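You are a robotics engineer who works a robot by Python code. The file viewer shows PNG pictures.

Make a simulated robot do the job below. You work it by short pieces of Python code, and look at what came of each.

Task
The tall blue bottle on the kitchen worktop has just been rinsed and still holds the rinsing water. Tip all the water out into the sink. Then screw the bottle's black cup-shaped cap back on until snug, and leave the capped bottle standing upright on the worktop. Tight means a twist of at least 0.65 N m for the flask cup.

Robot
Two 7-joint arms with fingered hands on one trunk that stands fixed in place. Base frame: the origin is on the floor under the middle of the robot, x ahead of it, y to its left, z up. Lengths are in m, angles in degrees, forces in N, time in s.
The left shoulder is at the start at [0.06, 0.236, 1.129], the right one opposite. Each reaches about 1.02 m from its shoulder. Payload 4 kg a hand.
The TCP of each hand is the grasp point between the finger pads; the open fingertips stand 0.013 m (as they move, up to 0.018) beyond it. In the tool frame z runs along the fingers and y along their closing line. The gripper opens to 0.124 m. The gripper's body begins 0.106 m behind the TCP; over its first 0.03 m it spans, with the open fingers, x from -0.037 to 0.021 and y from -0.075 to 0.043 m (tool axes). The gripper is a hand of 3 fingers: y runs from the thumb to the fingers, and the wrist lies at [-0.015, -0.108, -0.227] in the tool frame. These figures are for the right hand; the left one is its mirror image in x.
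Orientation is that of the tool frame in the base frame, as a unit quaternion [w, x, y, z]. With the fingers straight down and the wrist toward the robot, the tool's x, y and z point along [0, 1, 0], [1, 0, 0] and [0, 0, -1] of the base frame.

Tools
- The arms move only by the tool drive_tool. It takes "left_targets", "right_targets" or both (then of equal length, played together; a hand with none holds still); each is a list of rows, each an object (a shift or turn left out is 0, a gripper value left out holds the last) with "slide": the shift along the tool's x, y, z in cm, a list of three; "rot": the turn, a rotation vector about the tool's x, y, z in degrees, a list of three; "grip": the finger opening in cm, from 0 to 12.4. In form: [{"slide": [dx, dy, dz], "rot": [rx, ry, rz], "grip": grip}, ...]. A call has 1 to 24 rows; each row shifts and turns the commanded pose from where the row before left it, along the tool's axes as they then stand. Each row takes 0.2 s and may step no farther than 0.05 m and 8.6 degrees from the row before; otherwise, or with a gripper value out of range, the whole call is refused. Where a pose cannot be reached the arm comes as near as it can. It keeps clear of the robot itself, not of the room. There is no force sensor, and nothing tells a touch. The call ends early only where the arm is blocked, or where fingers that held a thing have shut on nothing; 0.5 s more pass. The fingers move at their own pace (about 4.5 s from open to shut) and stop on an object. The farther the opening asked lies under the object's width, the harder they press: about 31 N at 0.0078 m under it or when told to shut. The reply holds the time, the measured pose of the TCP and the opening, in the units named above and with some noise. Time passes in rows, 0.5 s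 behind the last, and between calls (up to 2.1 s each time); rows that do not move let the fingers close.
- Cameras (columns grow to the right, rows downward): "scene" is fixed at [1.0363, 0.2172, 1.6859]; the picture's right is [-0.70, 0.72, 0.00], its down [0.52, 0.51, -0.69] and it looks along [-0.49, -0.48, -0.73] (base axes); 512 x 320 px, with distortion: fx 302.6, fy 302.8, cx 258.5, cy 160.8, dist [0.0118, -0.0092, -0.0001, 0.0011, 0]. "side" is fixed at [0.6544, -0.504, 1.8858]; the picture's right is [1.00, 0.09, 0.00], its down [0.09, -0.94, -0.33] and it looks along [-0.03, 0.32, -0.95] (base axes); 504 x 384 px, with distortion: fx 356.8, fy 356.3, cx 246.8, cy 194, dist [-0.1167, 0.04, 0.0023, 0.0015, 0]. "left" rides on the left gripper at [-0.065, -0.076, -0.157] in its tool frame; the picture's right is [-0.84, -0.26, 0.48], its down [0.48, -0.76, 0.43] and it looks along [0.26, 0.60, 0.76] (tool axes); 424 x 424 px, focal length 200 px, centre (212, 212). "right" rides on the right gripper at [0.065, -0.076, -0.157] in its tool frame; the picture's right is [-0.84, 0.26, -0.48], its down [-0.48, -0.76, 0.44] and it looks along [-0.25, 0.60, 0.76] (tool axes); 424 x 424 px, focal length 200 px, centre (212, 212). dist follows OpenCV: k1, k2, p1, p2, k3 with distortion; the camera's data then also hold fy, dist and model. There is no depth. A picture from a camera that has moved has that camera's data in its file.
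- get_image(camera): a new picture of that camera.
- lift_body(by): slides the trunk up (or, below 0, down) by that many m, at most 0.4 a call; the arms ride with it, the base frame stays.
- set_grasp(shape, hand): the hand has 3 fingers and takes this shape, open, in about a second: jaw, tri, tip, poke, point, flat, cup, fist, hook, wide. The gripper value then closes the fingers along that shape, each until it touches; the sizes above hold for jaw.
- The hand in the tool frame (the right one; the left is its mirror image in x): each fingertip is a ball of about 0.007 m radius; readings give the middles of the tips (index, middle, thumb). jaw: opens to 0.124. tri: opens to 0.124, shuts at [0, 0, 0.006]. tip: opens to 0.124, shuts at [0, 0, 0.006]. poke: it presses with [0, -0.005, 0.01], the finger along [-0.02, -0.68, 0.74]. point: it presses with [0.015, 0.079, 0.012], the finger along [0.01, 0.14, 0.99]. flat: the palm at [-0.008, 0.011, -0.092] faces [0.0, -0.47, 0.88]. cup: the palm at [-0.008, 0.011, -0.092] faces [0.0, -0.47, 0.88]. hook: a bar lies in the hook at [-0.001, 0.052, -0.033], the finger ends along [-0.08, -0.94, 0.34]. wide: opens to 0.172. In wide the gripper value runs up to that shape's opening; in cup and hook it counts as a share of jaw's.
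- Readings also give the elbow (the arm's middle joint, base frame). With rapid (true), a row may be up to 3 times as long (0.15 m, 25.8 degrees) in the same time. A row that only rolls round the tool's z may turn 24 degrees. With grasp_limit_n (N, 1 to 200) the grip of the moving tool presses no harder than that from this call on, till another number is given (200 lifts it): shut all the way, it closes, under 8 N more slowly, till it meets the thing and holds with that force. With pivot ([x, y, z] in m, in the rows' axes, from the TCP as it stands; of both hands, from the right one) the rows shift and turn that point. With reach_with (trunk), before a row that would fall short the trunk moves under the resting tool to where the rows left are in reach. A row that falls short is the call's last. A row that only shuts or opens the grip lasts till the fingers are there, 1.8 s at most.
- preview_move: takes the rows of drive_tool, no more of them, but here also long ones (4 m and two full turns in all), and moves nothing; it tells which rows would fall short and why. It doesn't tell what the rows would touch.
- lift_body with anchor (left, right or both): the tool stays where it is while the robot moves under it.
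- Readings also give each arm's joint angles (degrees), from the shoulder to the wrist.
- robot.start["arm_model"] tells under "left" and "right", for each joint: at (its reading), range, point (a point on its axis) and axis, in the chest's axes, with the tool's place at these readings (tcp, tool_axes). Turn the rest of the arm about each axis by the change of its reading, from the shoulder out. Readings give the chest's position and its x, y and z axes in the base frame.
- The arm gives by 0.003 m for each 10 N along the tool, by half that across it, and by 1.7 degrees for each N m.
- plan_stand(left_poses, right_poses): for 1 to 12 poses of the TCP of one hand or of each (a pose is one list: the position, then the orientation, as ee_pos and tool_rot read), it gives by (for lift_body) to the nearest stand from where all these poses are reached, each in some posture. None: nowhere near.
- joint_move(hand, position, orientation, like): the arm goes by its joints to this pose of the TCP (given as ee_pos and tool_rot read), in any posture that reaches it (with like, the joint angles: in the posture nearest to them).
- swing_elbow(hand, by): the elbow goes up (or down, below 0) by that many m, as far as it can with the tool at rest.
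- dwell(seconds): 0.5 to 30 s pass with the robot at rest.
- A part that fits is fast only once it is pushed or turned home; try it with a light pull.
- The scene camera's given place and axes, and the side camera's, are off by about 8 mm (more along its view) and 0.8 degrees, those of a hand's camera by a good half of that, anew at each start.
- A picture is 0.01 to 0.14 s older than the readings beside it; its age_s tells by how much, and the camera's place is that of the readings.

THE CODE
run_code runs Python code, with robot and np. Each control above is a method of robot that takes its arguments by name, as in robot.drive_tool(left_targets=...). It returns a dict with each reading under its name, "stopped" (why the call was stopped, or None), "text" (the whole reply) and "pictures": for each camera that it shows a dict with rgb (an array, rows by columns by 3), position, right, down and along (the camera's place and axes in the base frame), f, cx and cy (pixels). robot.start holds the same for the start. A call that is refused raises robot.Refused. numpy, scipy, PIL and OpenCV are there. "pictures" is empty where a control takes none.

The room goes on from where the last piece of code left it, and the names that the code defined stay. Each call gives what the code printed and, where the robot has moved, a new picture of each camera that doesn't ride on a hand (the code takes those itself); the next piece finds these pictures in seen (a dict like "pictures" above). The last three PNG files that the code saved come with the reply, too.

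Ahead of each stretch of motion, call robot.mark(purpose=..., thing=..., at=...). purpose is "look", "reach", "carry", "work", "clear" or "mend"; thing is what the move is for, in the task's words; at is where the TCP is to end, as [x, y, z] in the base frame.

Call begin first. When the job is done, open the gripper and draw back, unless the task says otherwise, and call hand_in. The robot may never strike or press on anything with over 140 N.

Request:
begin()

```text
The code runs in /workdir/runs/start0.
time: 0.0
left_ee_pos: [0.5213, 0.0112, 1.2431]
left_tool_rot: [0.0, 0.707, 0.707, 0.0]
left_opening: 0.1238
left_shape: jaw
left_fingertips: [[-0.0079, 0.07, 0.0057], [0.0089, 0.0685, 0.0057], [0.0004, -0.0694, 0.0023]]
left_joint angles: [-46.3, 12.1, -5.4, 104.7, -46.5, 53.9, 59.7]
left_elbow: [0.1482, 0.2849, 1.5168]
right_ee_pos: [0.4974, -0.4709, 1.2724]
right_tool_rot: [-0.001, 0.707, 0.707, -0.001]
right_opening: 0.1238
right_shape: jaw
right_fingertips: [[0.0075, 0.0691, 0.0044], [-0.0095, 0.0687, 0.0047], [-0.0005, -0.0697, 0.0012]]
right_joint angles: [19.5, -9.4, 1.2, 100.0, -5.3, 48.3, -23.0]
right_elbow: [0.0361, -0.3631, 1.5071]
trunk travel left (down, up): [-0.492, 0.098]
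chest position: [0.0007, -0.0006, 1.1289]
chest axes: [[1.0, 0.0, -0.0011], [0.0, 1.0, 0.0008], [0.0011, -0.0008, 1.0]]
at 0 s; pictures: scene, side
```

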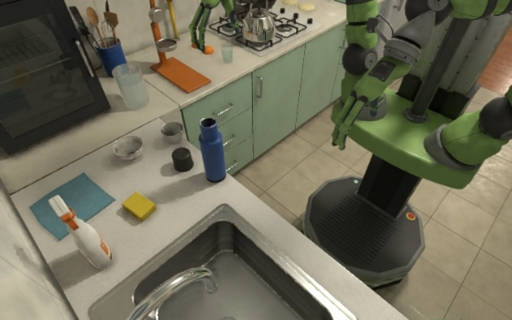

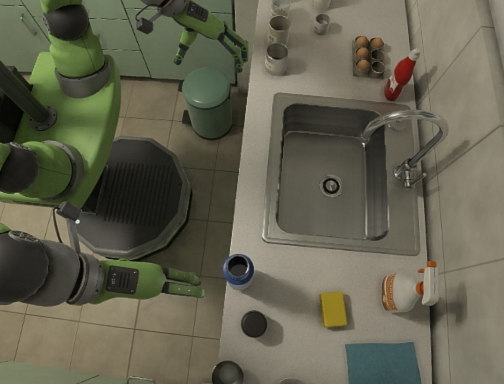

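```python
import numpy as np, cv2
from PIL import Image
s=robot.start
print(s.keys())
print(s['arm_model'])
for k,p in s['pictures'].items():
    print(k,{a:b for a,b in p.items() if a!='rgb'})
def save(p,name,sc=3,box=None):
    im=Image.fromarray(p['rgb'])
    if box: im=im.crop(box)
    im=im.resize((im.width*sc,im.height*sc),Image.BICUBIC); im.save(name)
save(s['pictures']['scene'],'scene.png');save(s['pictures']['side'],'side.png')
```

```text
dict_keys(['stopped', 'text', 'time', 'left_ee_pos', 'left_tool_rot', 'left_opening', 'left_shape', 'left_fingertips', 'left_joint angles', 'left_elbow', 'right_ee_pos', 'right_tool_rot', 'right_opening', 'right_shape', 'right_fingertips', 'right_joint angles', 'right_elbow', 'trunk travel left (down, up)', 'chest position', 'chest axes', 'pictures', 'arm_model'])
{'left': {'at': [-46.26, 12.1, -5.42, 104.71, -46.49, 53.94, 59.67], 'range': [[-129.0, 129.0], [-84.0, 118.0], [-147.0, 147.0], [2.0, 147.0], [-164.0, 164.0], [-115.0, 115.0], [-172.0, 172.0]], 'point': [[0.0589, 0.1773, -0.1614], [0.0588, 0.2365, 0.0002], [0.0759, 0.2596, 0.1159], [0.1451, 0.2872, 0.3869], [0.2388, 0.2049, 0.3975], [0.4107, 0.0286, 0.3412], [0.4529, 0.0285, 0.2853]], 'axis': [[-0.001, 0.3436, 0.9391], [0.7228, 0.6493, -0.2368], [-0.1438, -0.1938, -0.9705], [0.6556, 0.7159, -0.2401], [-0.6805, 0.698, 0.223], [0.6888, 0.5054, 0.5198], [-0.6027, 0.0007, 0.798]], 'slides': [False, False, False, False, False, False, False], 'tcp': [0.5185, 0.0133, 0.1146], 'tool_axes': [[0.0, 1.0, -0.0009], [1.0, 0.0, 0.0012], [0.0012, -0.0009, -1.0]]}, 'right': {'at': [19.47, -9.42, 1.19, 100.02, -5.28, 48.29, -22.96], 'range': [[-129.0, 129.0], [-84.0, 118.0], [-147.0, 147.0], [2.0, 147.0], [-164.0, 164.0], [-115.0, 115.0], [-172.0, 172.0]], 'point': [[0.0589, -0.1758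, -0.1612], [0.0588, -0.2347, 0.0005], [0.0402, -0.2689, 0.1133], [0.0338, -0.3622, 0.3784], [0.1471, -0.4102, 0.4014], [0.3869, -0.4838, 0.3721], [0.4291, -0.4839, 0.3162]], 'axis': [[0.001, 0.3422, -0.9396], [0.333, 0.8859, 0.323], [-0.1553, -0.2863, 0.9455], [0.3136, 0.8933, 0.322], [0.9495, -0.2914, -0.1163], [0.3113, 0.921, 0.2342], [0.6027, -0.0008, -0.798]], 'slides': [False, False, False, False, False, False, False], 'tcp': [0.4947, -0.469, 0.1455], 'tool_axes': [[0.0, 1.0, -0.001], [1.0, 0.0, 0.0012], [0.0012, -0.001, -1.0]]}}
scene {'position': array([1.0363, 0.2172, 1.6859]), 'right': array([-0.6951,  0.7189,  0.    ]), 'down': array([ 0.523 ,  0.5057, -0.6861]), 'along': array([-0.4932, -0.4769, -0.7275]), 'f': 302.6, 'cx': 258.5, 'cy': 160.8, 'fy': 302.8, 'dist': array([ 0.0118, -0.0092, -0.0001,  0.0011,  0.    ]), 'model': 'radial', 'age_s': 0.036}
right {'position': array([ 0.4222, -0.4051,  1.4282]), 'right': array([ 0.2573, -0.8377,  0.4816]), 'down': array([-0.7605, -0.4831, -0.4339]), 'along': array([ 0.5961, -0.2546, -0.7615]), 'f': 200.4, 'cx': 212.0, 'cy': 212.0, 'age_s': 0.048}
left {'position': array([ 0.4454, -0.0543,  1.3995]), 'right': array([-0.2568, -0.8363, -0.4843]), 'down': array([-0.7604,  0.4841, -0.4327]), 'along': array([ 0.5964,  0.2571, -0.7604]), 'f': 200.4, 'cx': 212.0, 'cy': 212.0, 'age_s': 0.036}
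side {'position': array([ 0.6544, -0.504 ,  1.8858]), 'right': array([0.9956, 0.0935, 0.    ]), 'down': array([ 0.0884, -0.9415, -0.3251]), 'along': array([-0.0304,  0.3237, -0.9457]), 'f': 356.8, 'cx': 246.8, 'cy': 194.0, 'fy': 356.3, 'dist': array([-0.1167,  0.04  ,  0.0023,  0.0015,  0.    ]), 'model': 'radial', 'age_s': 0.022}
at 0 s; pictures: scene.png, side.png
```

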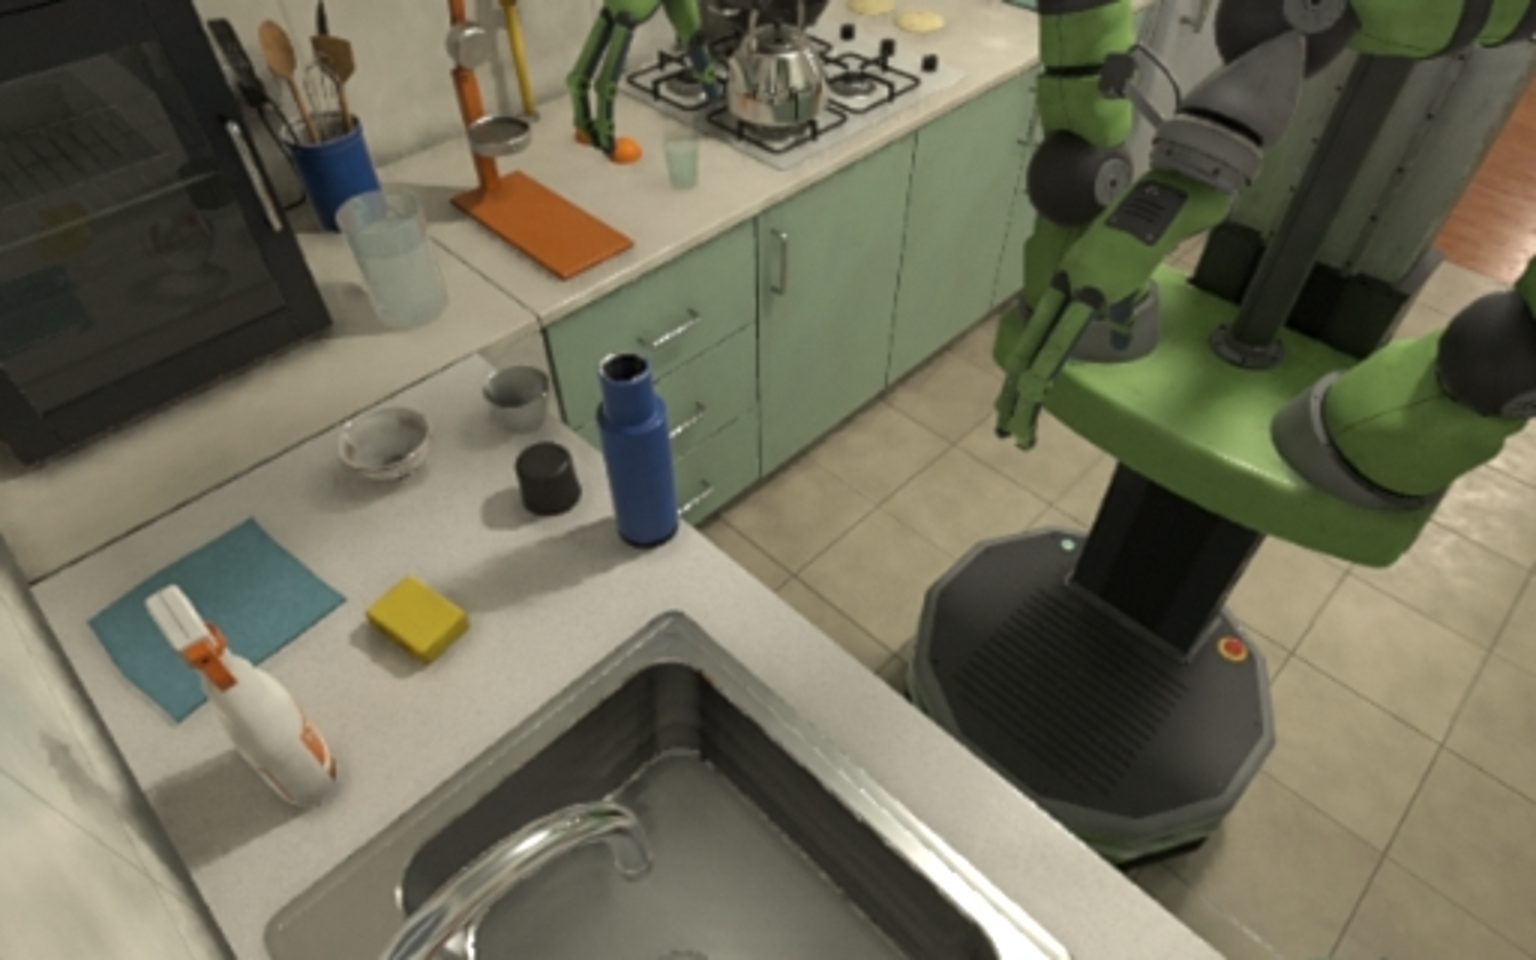

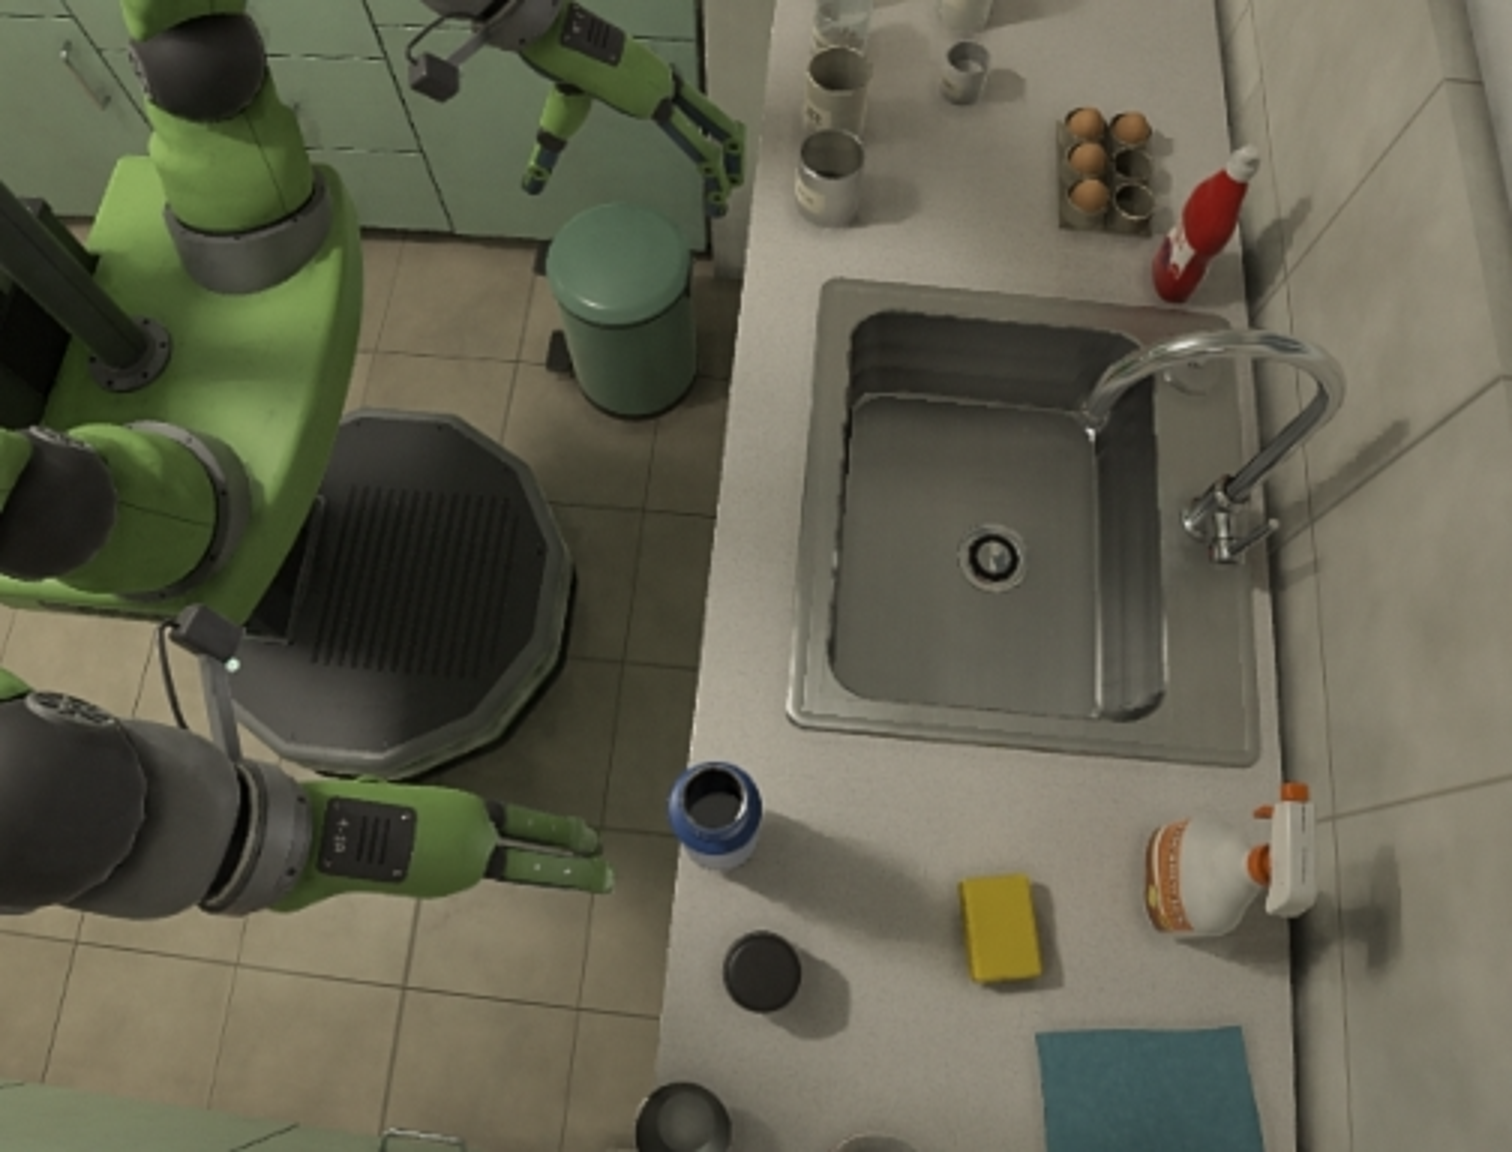

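```python
save(s['pictures']['right'],'right.png');save(s['pictures']['left'],'left.png')
def avg(cam,n=8):
    ps=[robot.get_image(camera=cam)['pictures'][cam] for i in range(n)]
    p=dict(ps[-1]); p['rgb']=np.mean([q['rgb'].astype(float) for q in ps],0).round().astype(np.uint8); return p
r=robot.get_image(camera='scene'); print(r['text']); print(r.keys())
```

```text
taken
dict_keys(['stopped', 'text', 'taken', 'pictures'])
at 0 s; pictures: right.png, left.png
```

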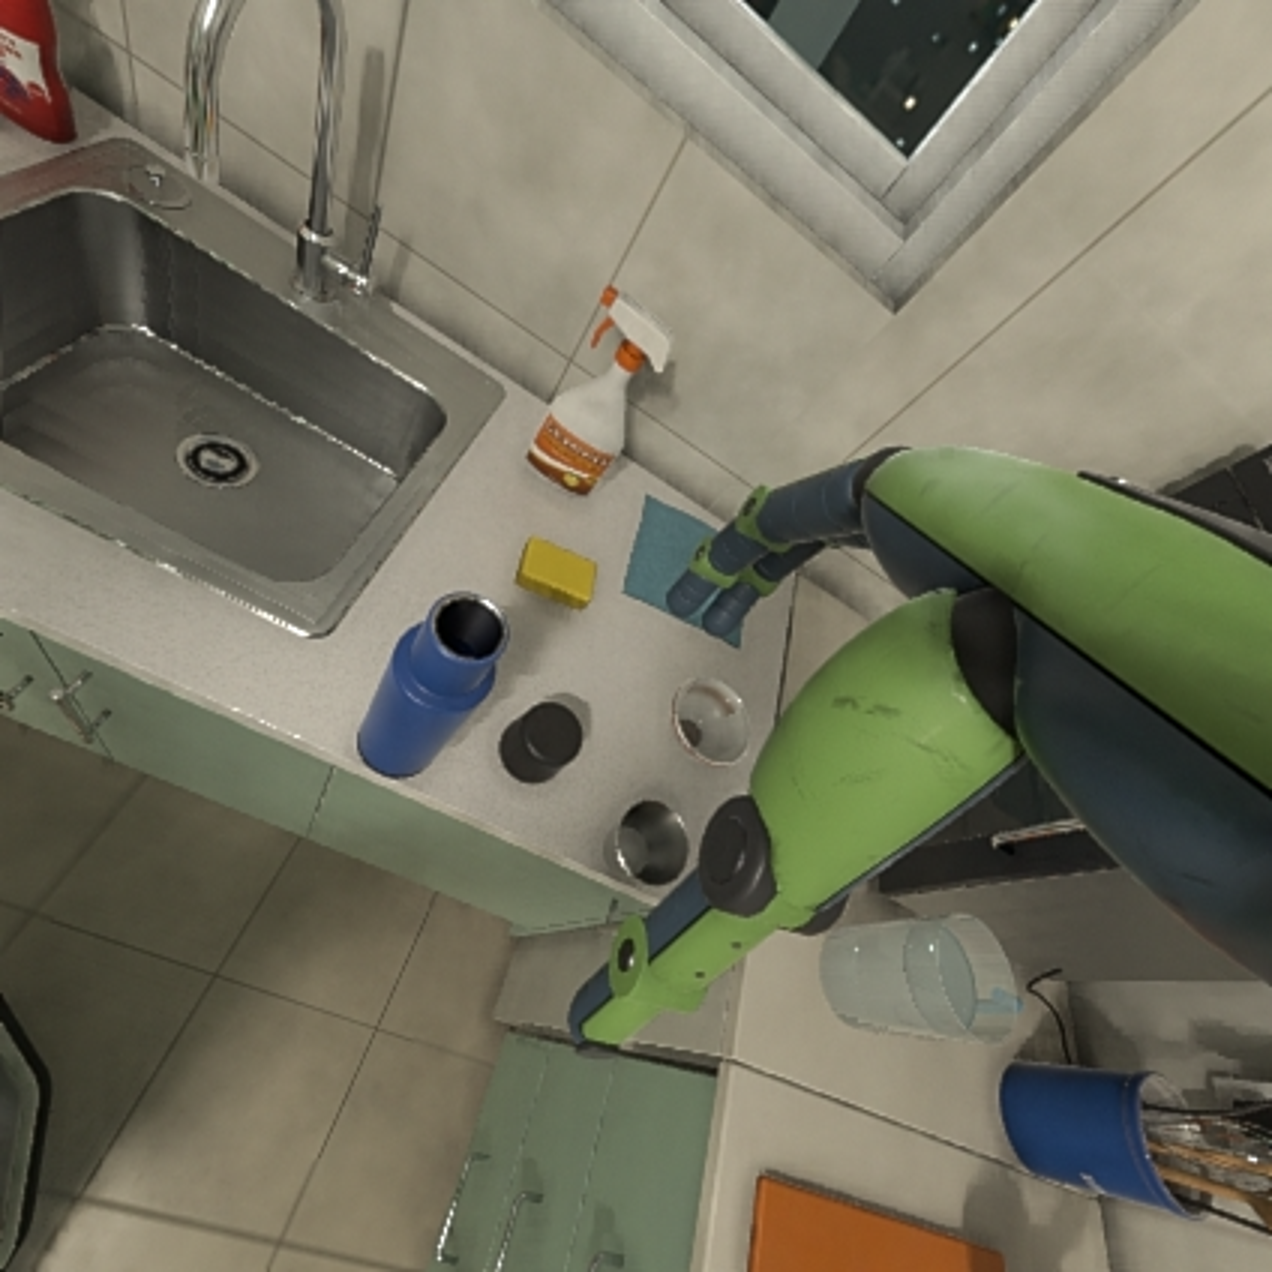

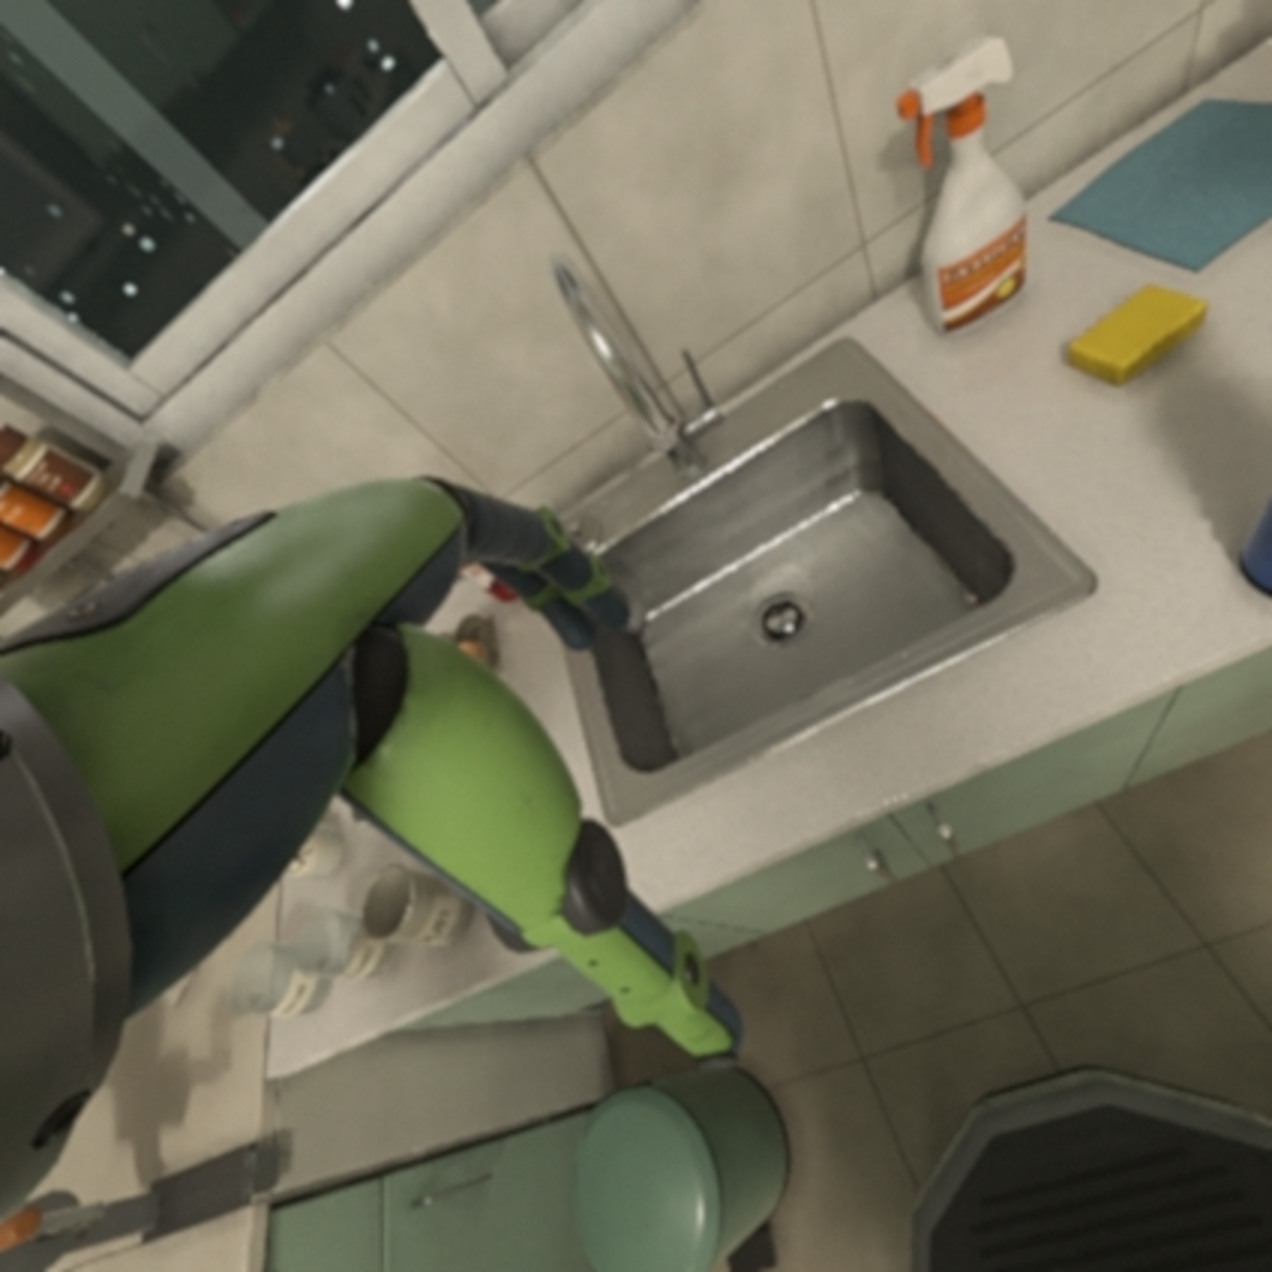

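```python
P0={c:avg(c,8) for c in ['scene','side','left','right']}
from PIL import ImageDraw
def zoom(p,name,box,sc=8,pts=None,grid=10):
    im=Image.fromarray(p['rgb']).crop(box); im=im.resize((im.width*sc,im.height*sc),Image.BICUBIC)
    d=ImageDraw.Draw(im)
    if grid:
        for x in range((box[0]//grid+1)*grid,box[2],grid):
            X=(x-box[0]+.5)*sc; d.line([(X,0),(X,8)],fill='red'); d.text((X+2,8),str(x),fill='red')
        for y in range((box[1]//grid+1)*grid,box[3],grid):
            Y=(y-box[1]+.5)*sc; d.line([(0,Y),(8,Y)],fill='red'); d.text((10,Y-4),str(y),fill='red')
    if pts is not None:
        for q in pts:
            X=(q[0]-box[0]+.5)*sc;Y=(q[1]-box[1]+.5)*sc; d.ellipse([X-1,Y-1,X+1,Y+1],fill='red')
    im.save(name)
zoom(P0['scene'],'a.png',(150,105,250,195),10)
zoom(P0['side'],'b.png',(200,245,300,345),10)
zoom(P0['right'],'c.png',(110,185,210,275),10)
```

```text
at 0 s; pictures: a.png, b.png, c.png
```

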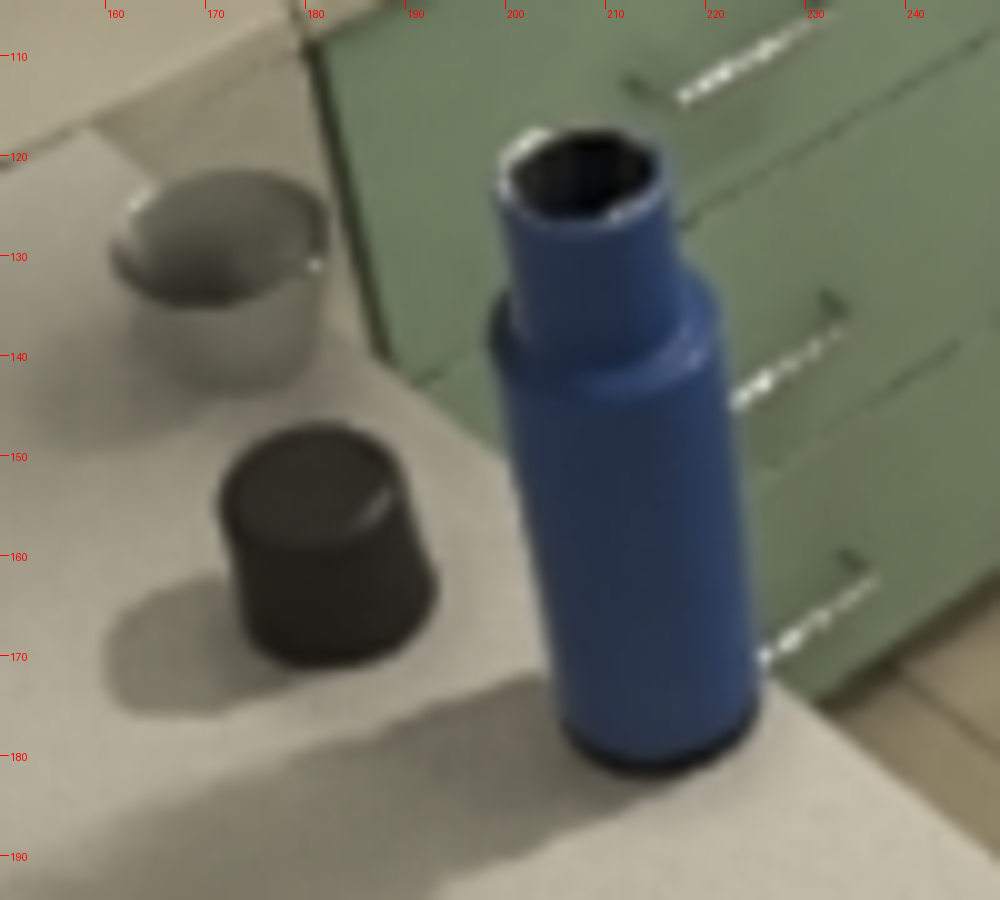

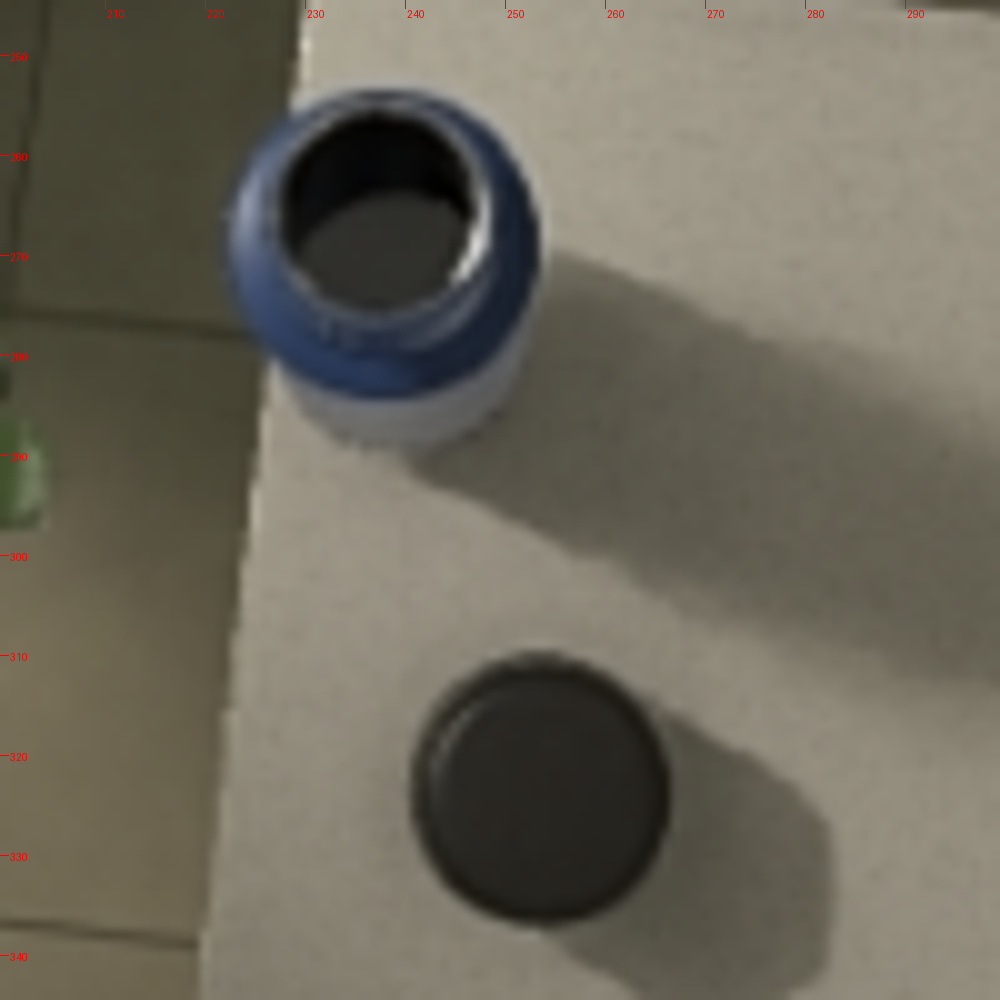

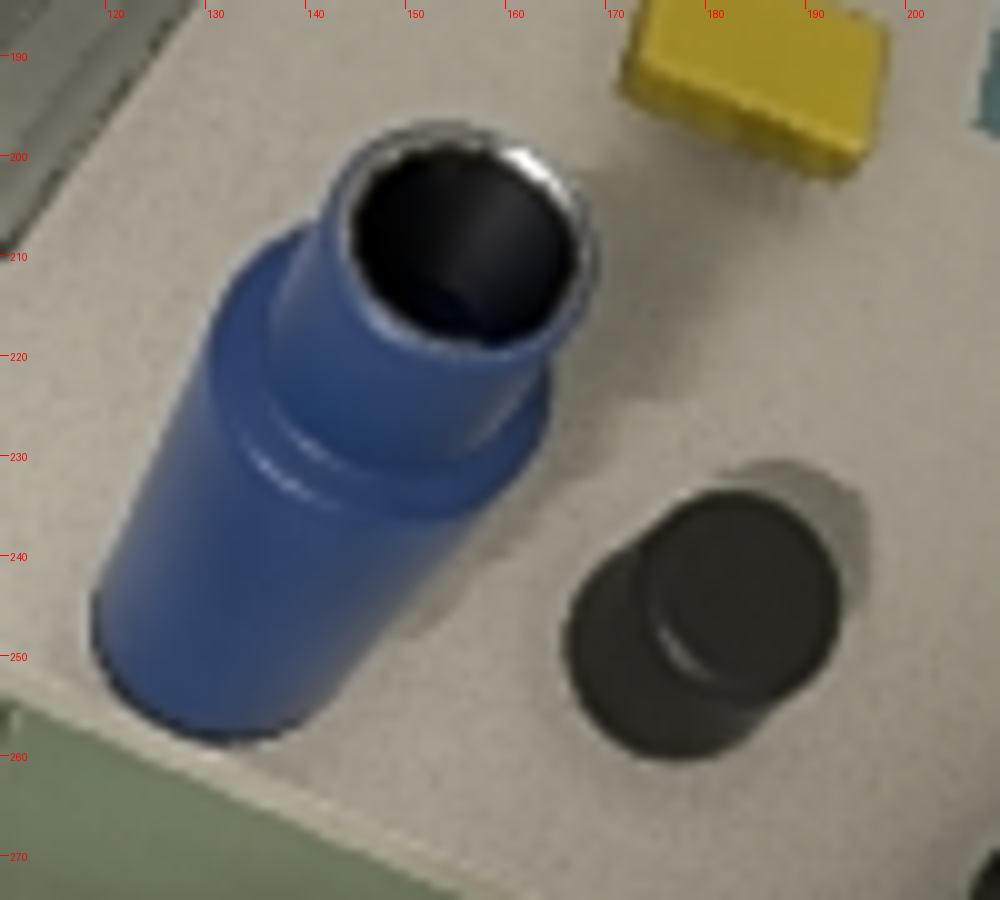

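```python
from scipy.spatial.transform import Rotation as Rot
from scipy.optimize import least_squares
def camR(p): 
    M=np.array([p['right'],p['down'],p['along']],float); u,_,v=np.linalg.svd(M); return u@v
def K(p): return np.array([[p['f'],0,p['cx']],[0,p.get('fy',p['f']),p['cy']],[0,0,1.]])
def D(p): return np.array(p.get('dist',np.zeros(5)),float)
def proj(p,X):
    X=np.atleast_2d(np.array(X,float)); Y=(X-p['position'])@camR(p).T
    return cv2.projectPoints(Y,np.zeros(3),np.zeros(3),K(p),D(p))[0][:,0]
def ray(p,uv):
    n=cv2.undistortPoints(np.array([[uv]],float),K(p),D(p))[0,0]
    d=camR(p).T@np.array([n[0],n[1],1]); return np.array(p['position'],float),d/np.linalg.norm(d)
def tri(obs):
    A=np.zeros((3,3));b=np.zeros(3)
    for p,uv in obs:
        o,d=ray(p,uv);M=np.eye(3)-np.outer(d,d);A+=M;b+=M@o
    X=np.linalg.solve(A,b)
    return X,[np.round(proj(p,X)[0]-uv,1) for p,uv in obs]
def onz(p,uv,z):
    o,d=ray(p,uv); return o+d*(z-o[2])/d[2]
np.set_printoptions(precision=4,suppress=True,linewidth=150)
sc_,sd_,l_,r_=[P0[c] for c in ['scene','side','left','right']]
print('mouth',tri([(sc_,(207.7,122.1)),(sd_,(237.4,265.5)),(r_,(155.8,208.6))]))
print('captop',tri([(sc_,(180.7,153.0)),(sd_,(253.7,323.6)),(r_,(183.2,244.4))]))
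zoom(sc_,'a.png',(20,160,250,320),6,grid=20)
zoom(sd_,'b.png',(250,160,450,384),6,grid=20)
zoom(r_,'c.png',(50,110,270,260),6,grid=20)
```

```text
mouth (array([ 0.6239, -0.4037,  1.0901]), [array([-1. , -0.5]), array([-0.1,  1.5]), array([-3.3, -0.5])])
captop (array([ 0.6749, -0.5257,  0.9054]), [array([ 0. , -0.2]), array([0.2, 0.9]), array([-0.8, -0.3])])
at 0 s; pictures: a.png, b.png, c.png
```

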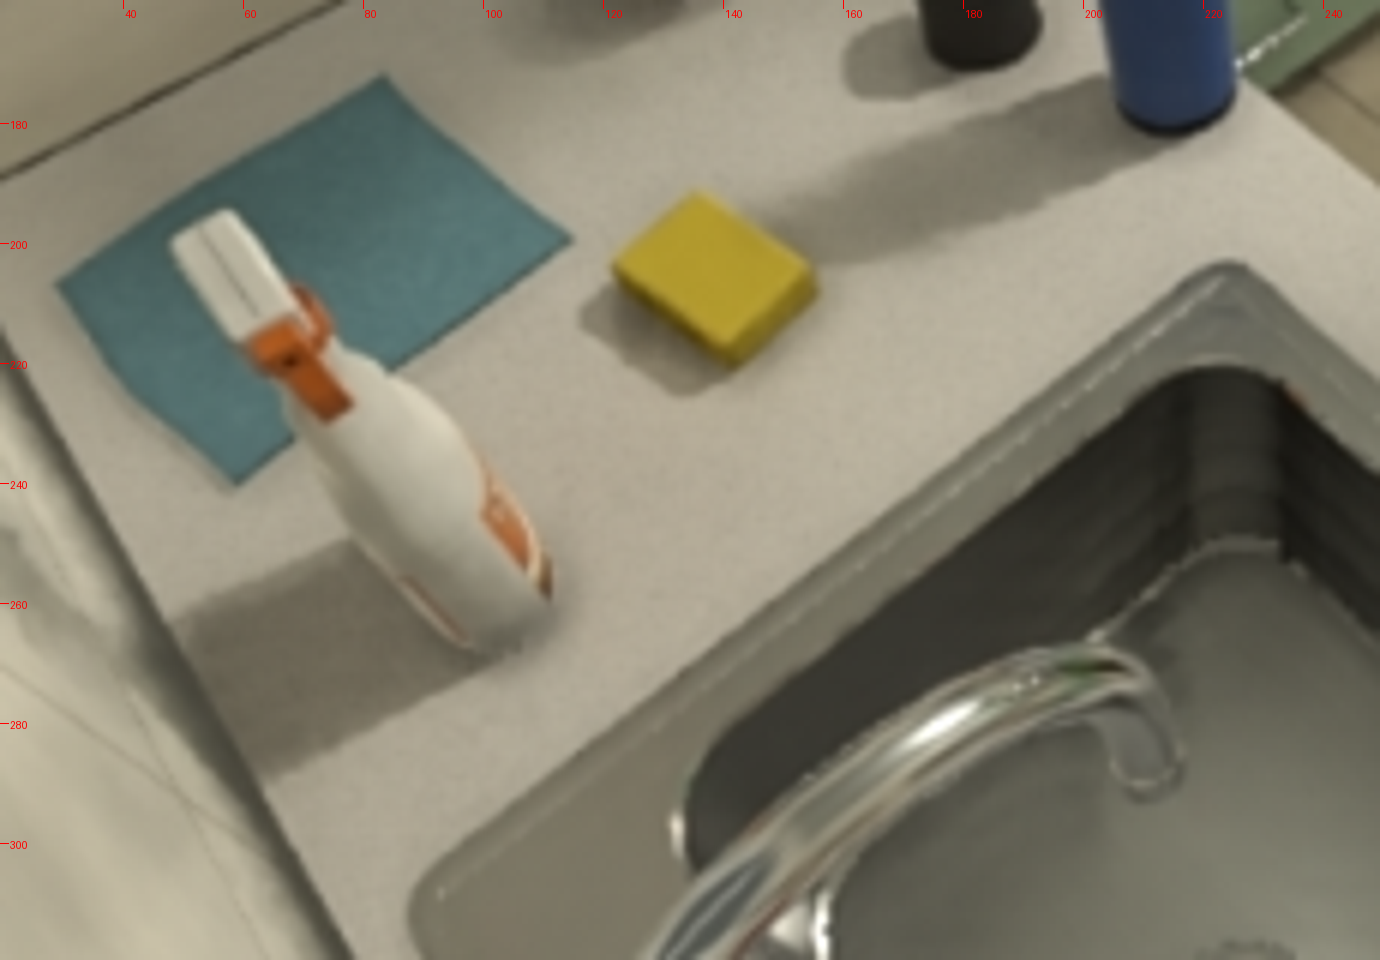

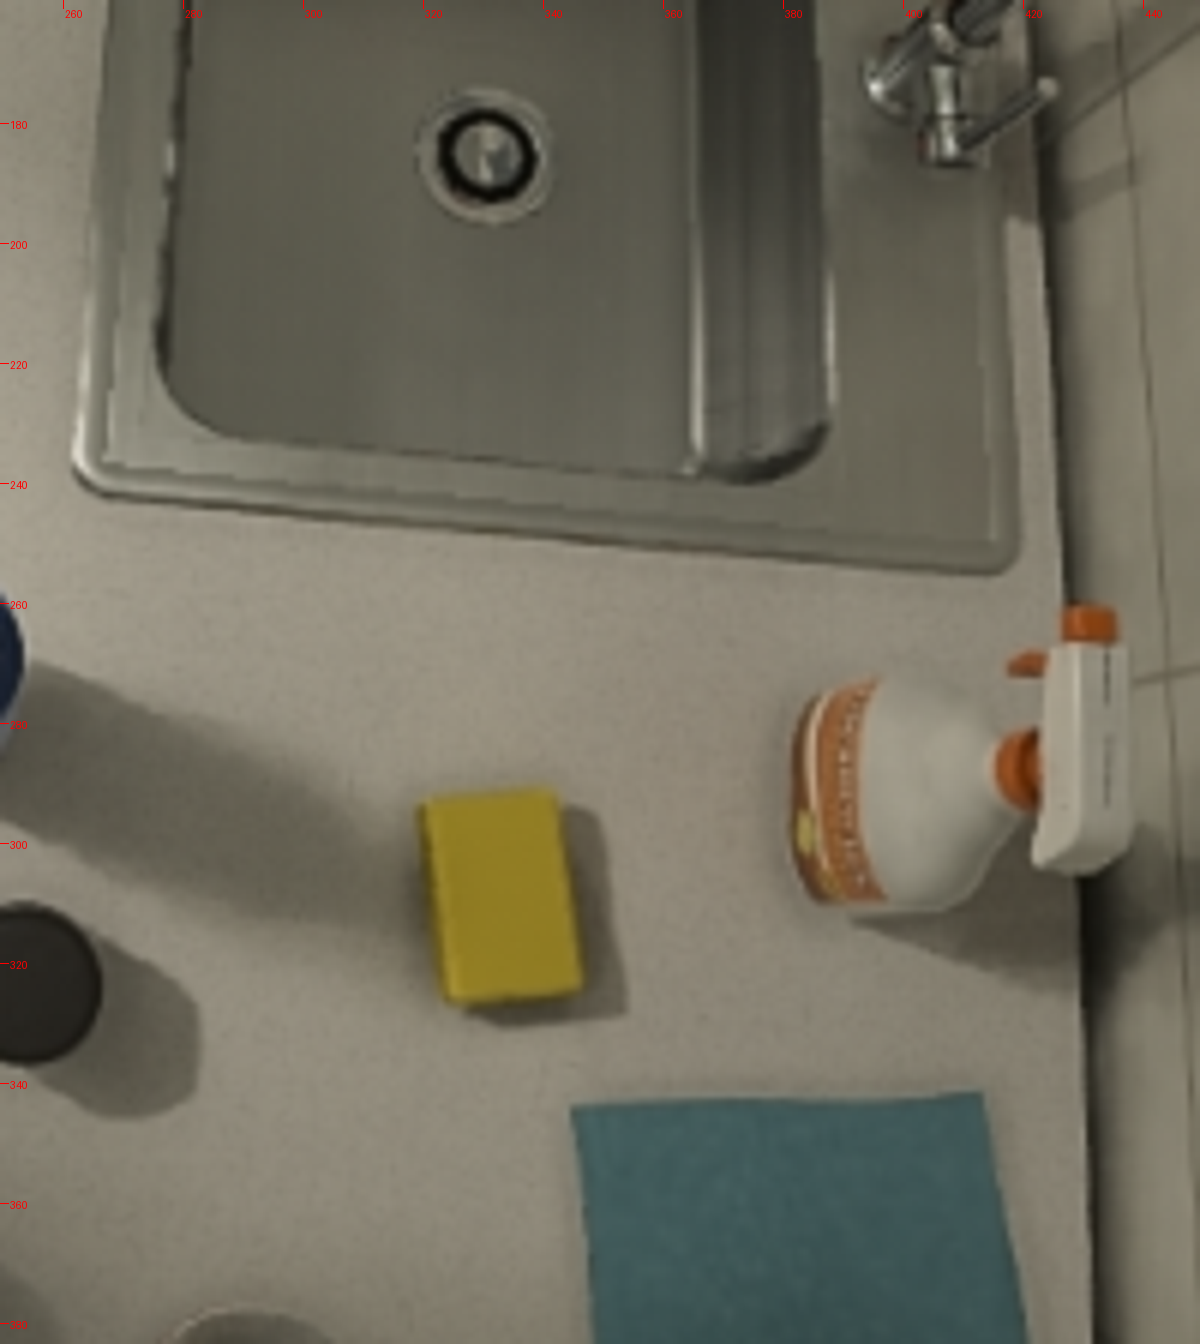

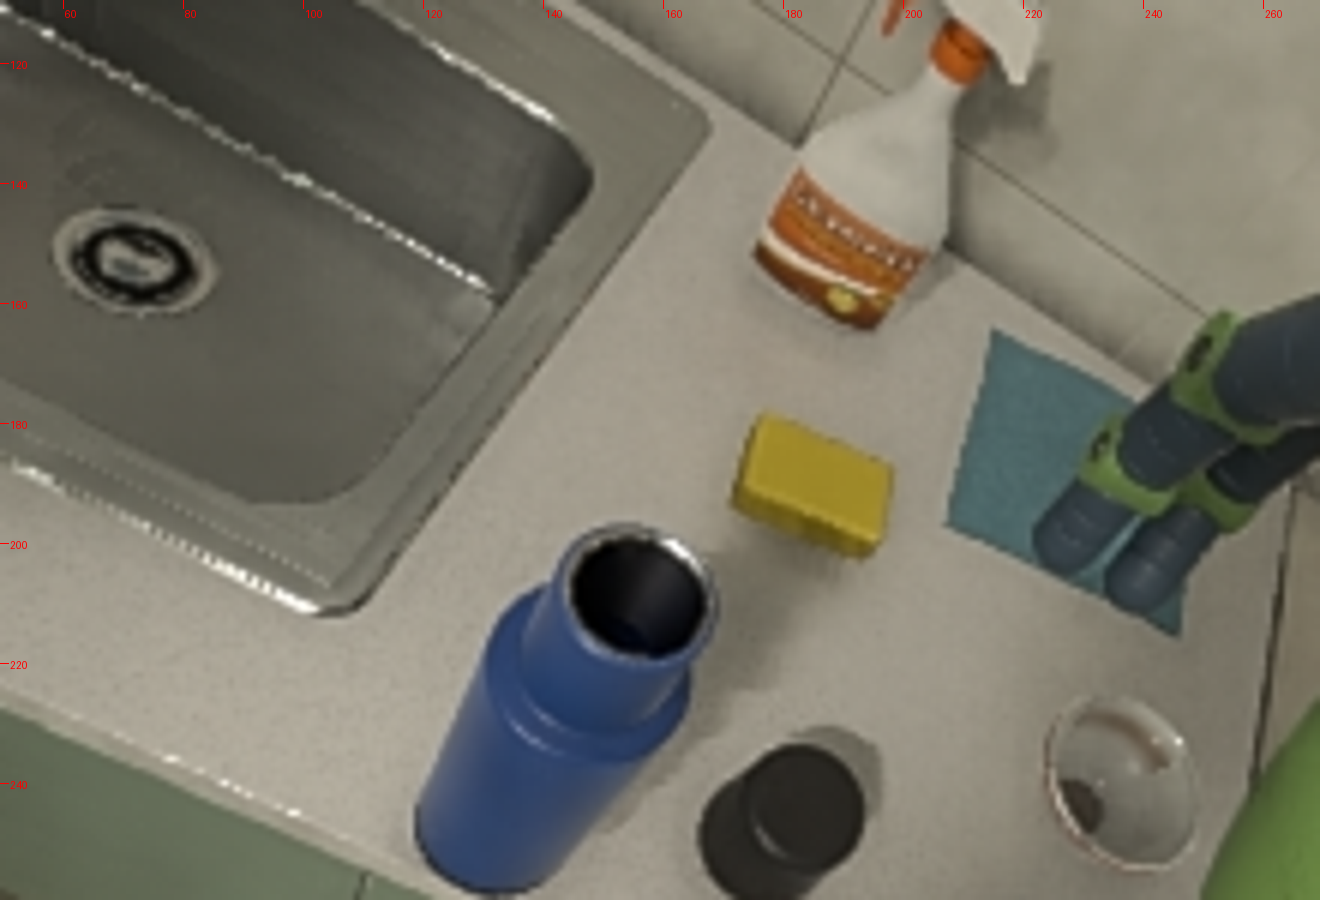

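```python
zoom(l_,'a.png',(224,10,424,230),6,grid=20)
def qR(q): return Rot.from_quat([q[1],q[2],q[3],q[0]]).as_matrix()
def Rq(R): 
    q=Rot.from_matrix(R).as_quat(); return [float(q[3]),float(q[0]),float(q[1]),float(q[2])]
def tips(st,h): return np.array(st[h+'_ee_pos'])+np.array(st[h+'_fingertips'])@qR(st[h+'_tool_rot']).T
T=np.vstack([tips(s,'left'),tips(s,'right')])
for c in P0: print(c,proj(P0[c],T))
zoom(sd_,'b.png',(150,20,310,120),8,pts=proj(sd_,T))
zoom(sc_,'c.png',(180,0,400,160),6,pts=proj(sc_,T),grid=20)
```

```text
scene [[331.2724 145.2615]
 [338.3207 148.7328]
 [368.9393 116.238 ]
 [201.2603  54.0152]
 [197.6578  52.055 ]
 [235.1002  36.1792]]
side [[239.9265  71.4658]
 [240.0265  65.392 ]
 [178.5248  63.4499]
 [197.5213 285.2051]
 [196.0078 295.3713]
 [117.0476 280.9499]]
left [[  205.6394   200.4994]
 [  193.7504   208.8052]
 [  240.4292   347.4563]
 [ 1330.4829  -483.7279]
 [ 1454.7591  -557.1946]
 [-3867.8635  1518.5194]]
right [[ -338.6973  -130.8282]
 [ -380.6577  -153.9832]
 [-1381.1158  -314.1391]
 [  219.8426   201.2346]
 [  232.0317   209.0621]
 [  185.3479   349.6835]]
at 0 s; pictures: a.png, b.png, c.png
```

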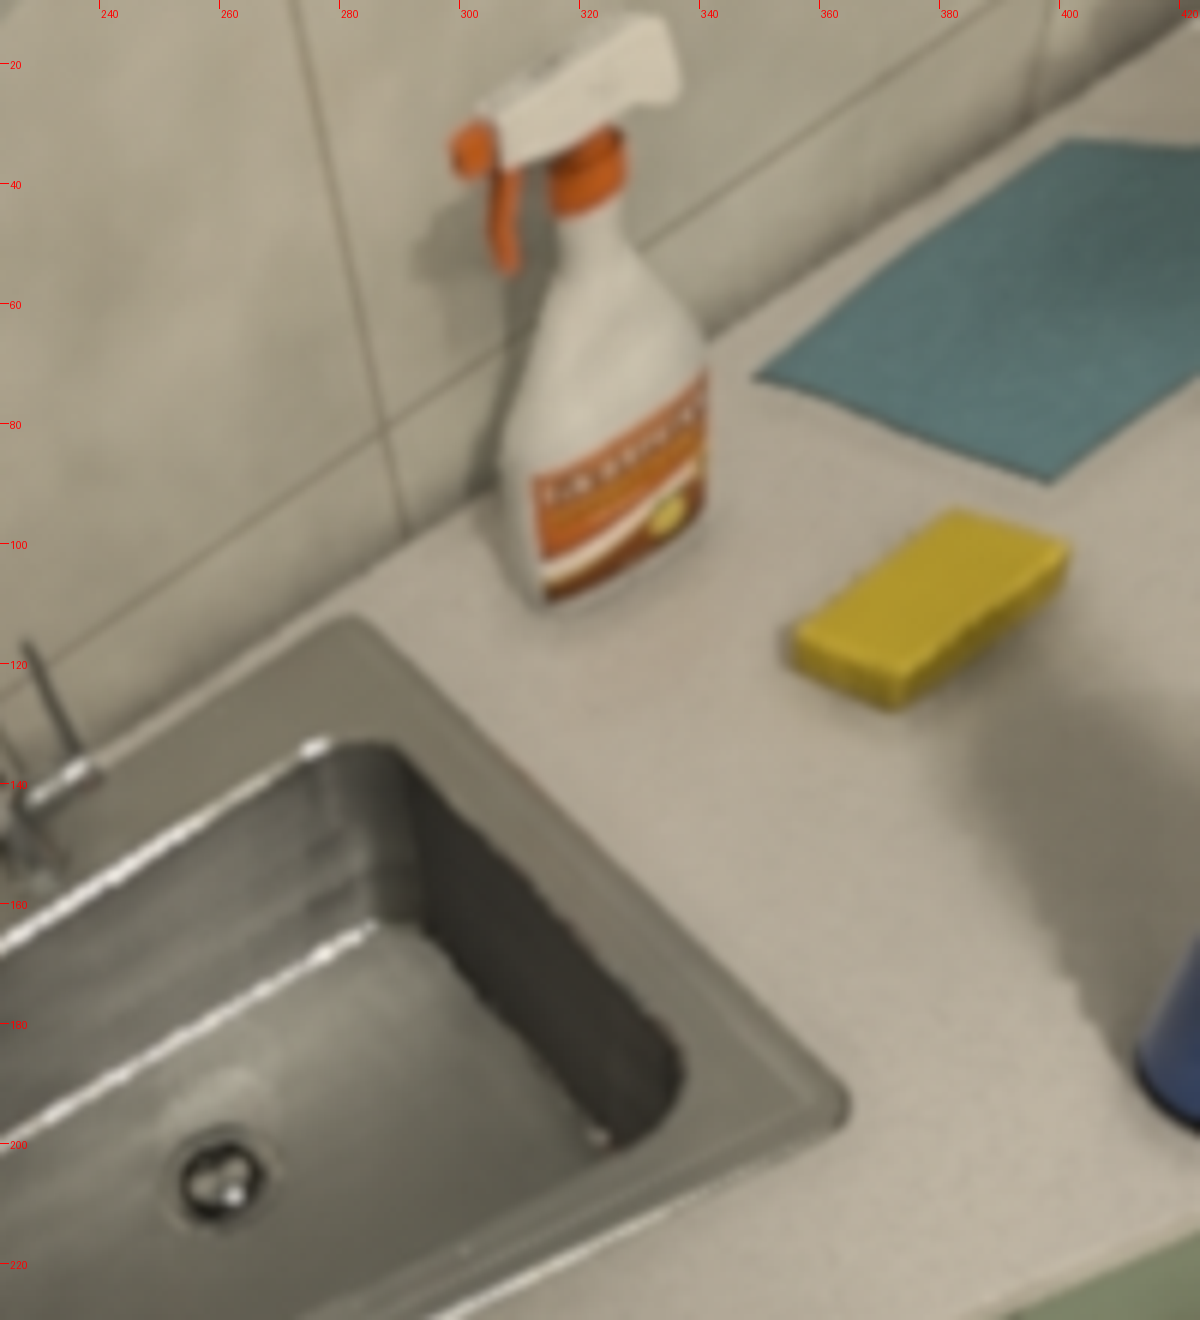

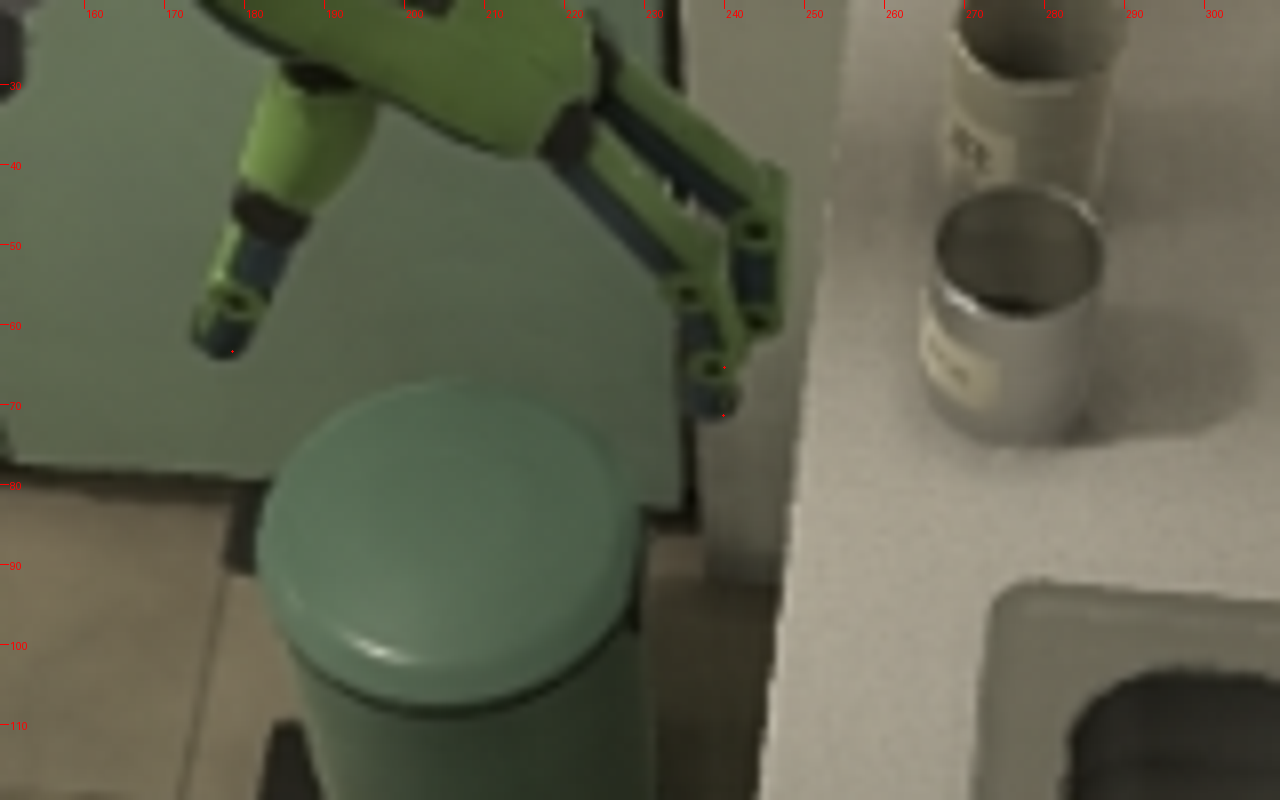

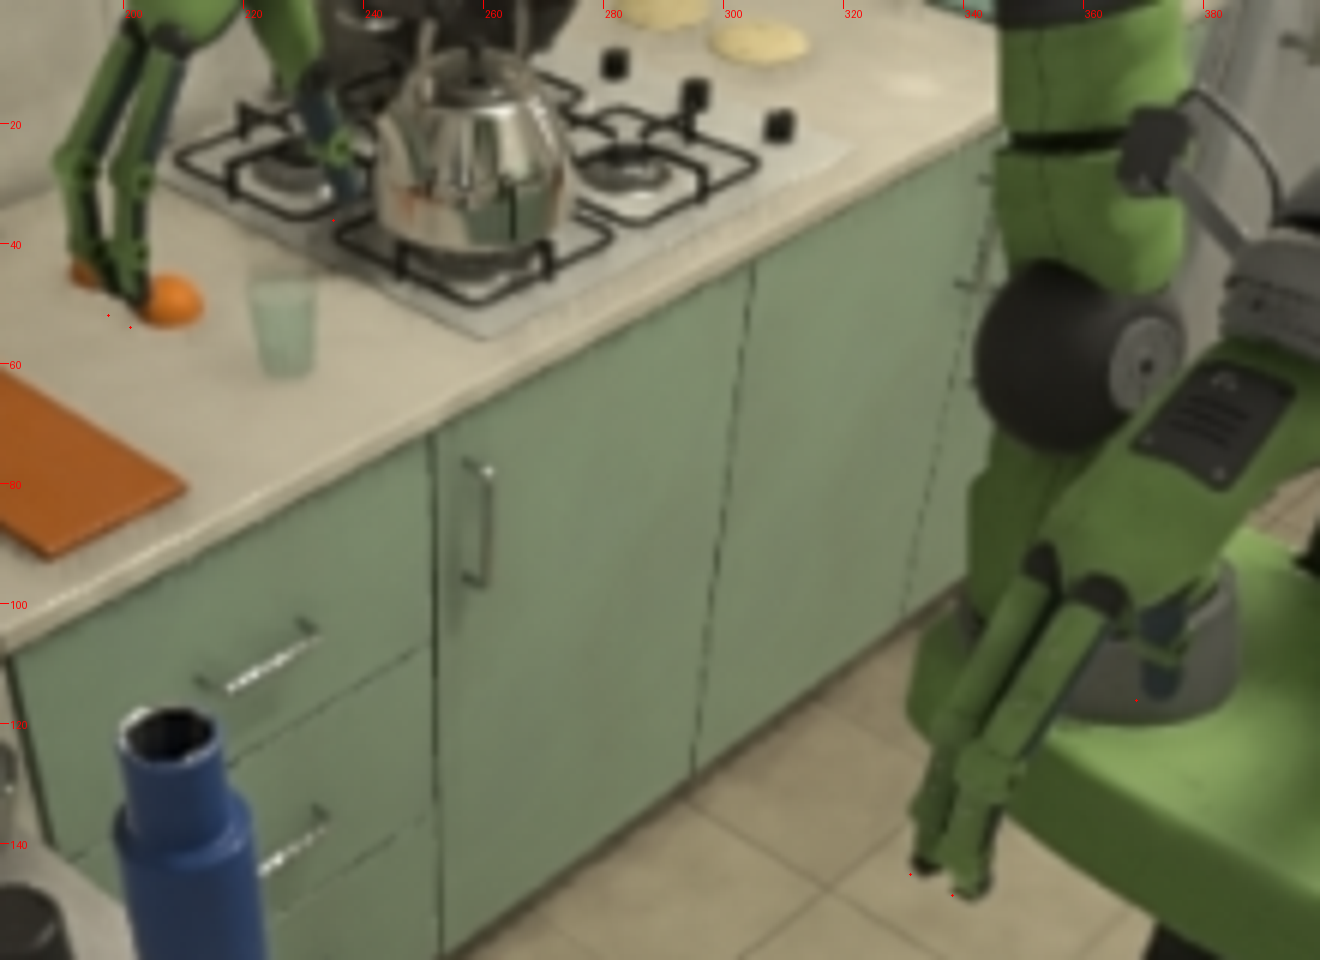

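```python
zoom(r_,'a.png',(170,170,280,370),6,pts=proj(r_,T[3:]))
zoom(l_,'b.png',(160,170,270,370),6,pts=proj(l_,T[:3]))
zoom(sd_,'c.png',(150,260,220,310),12,pts=proj(sd_,T))
```

```text
at 0 s; pictures: a.png, b.png, c.png
```

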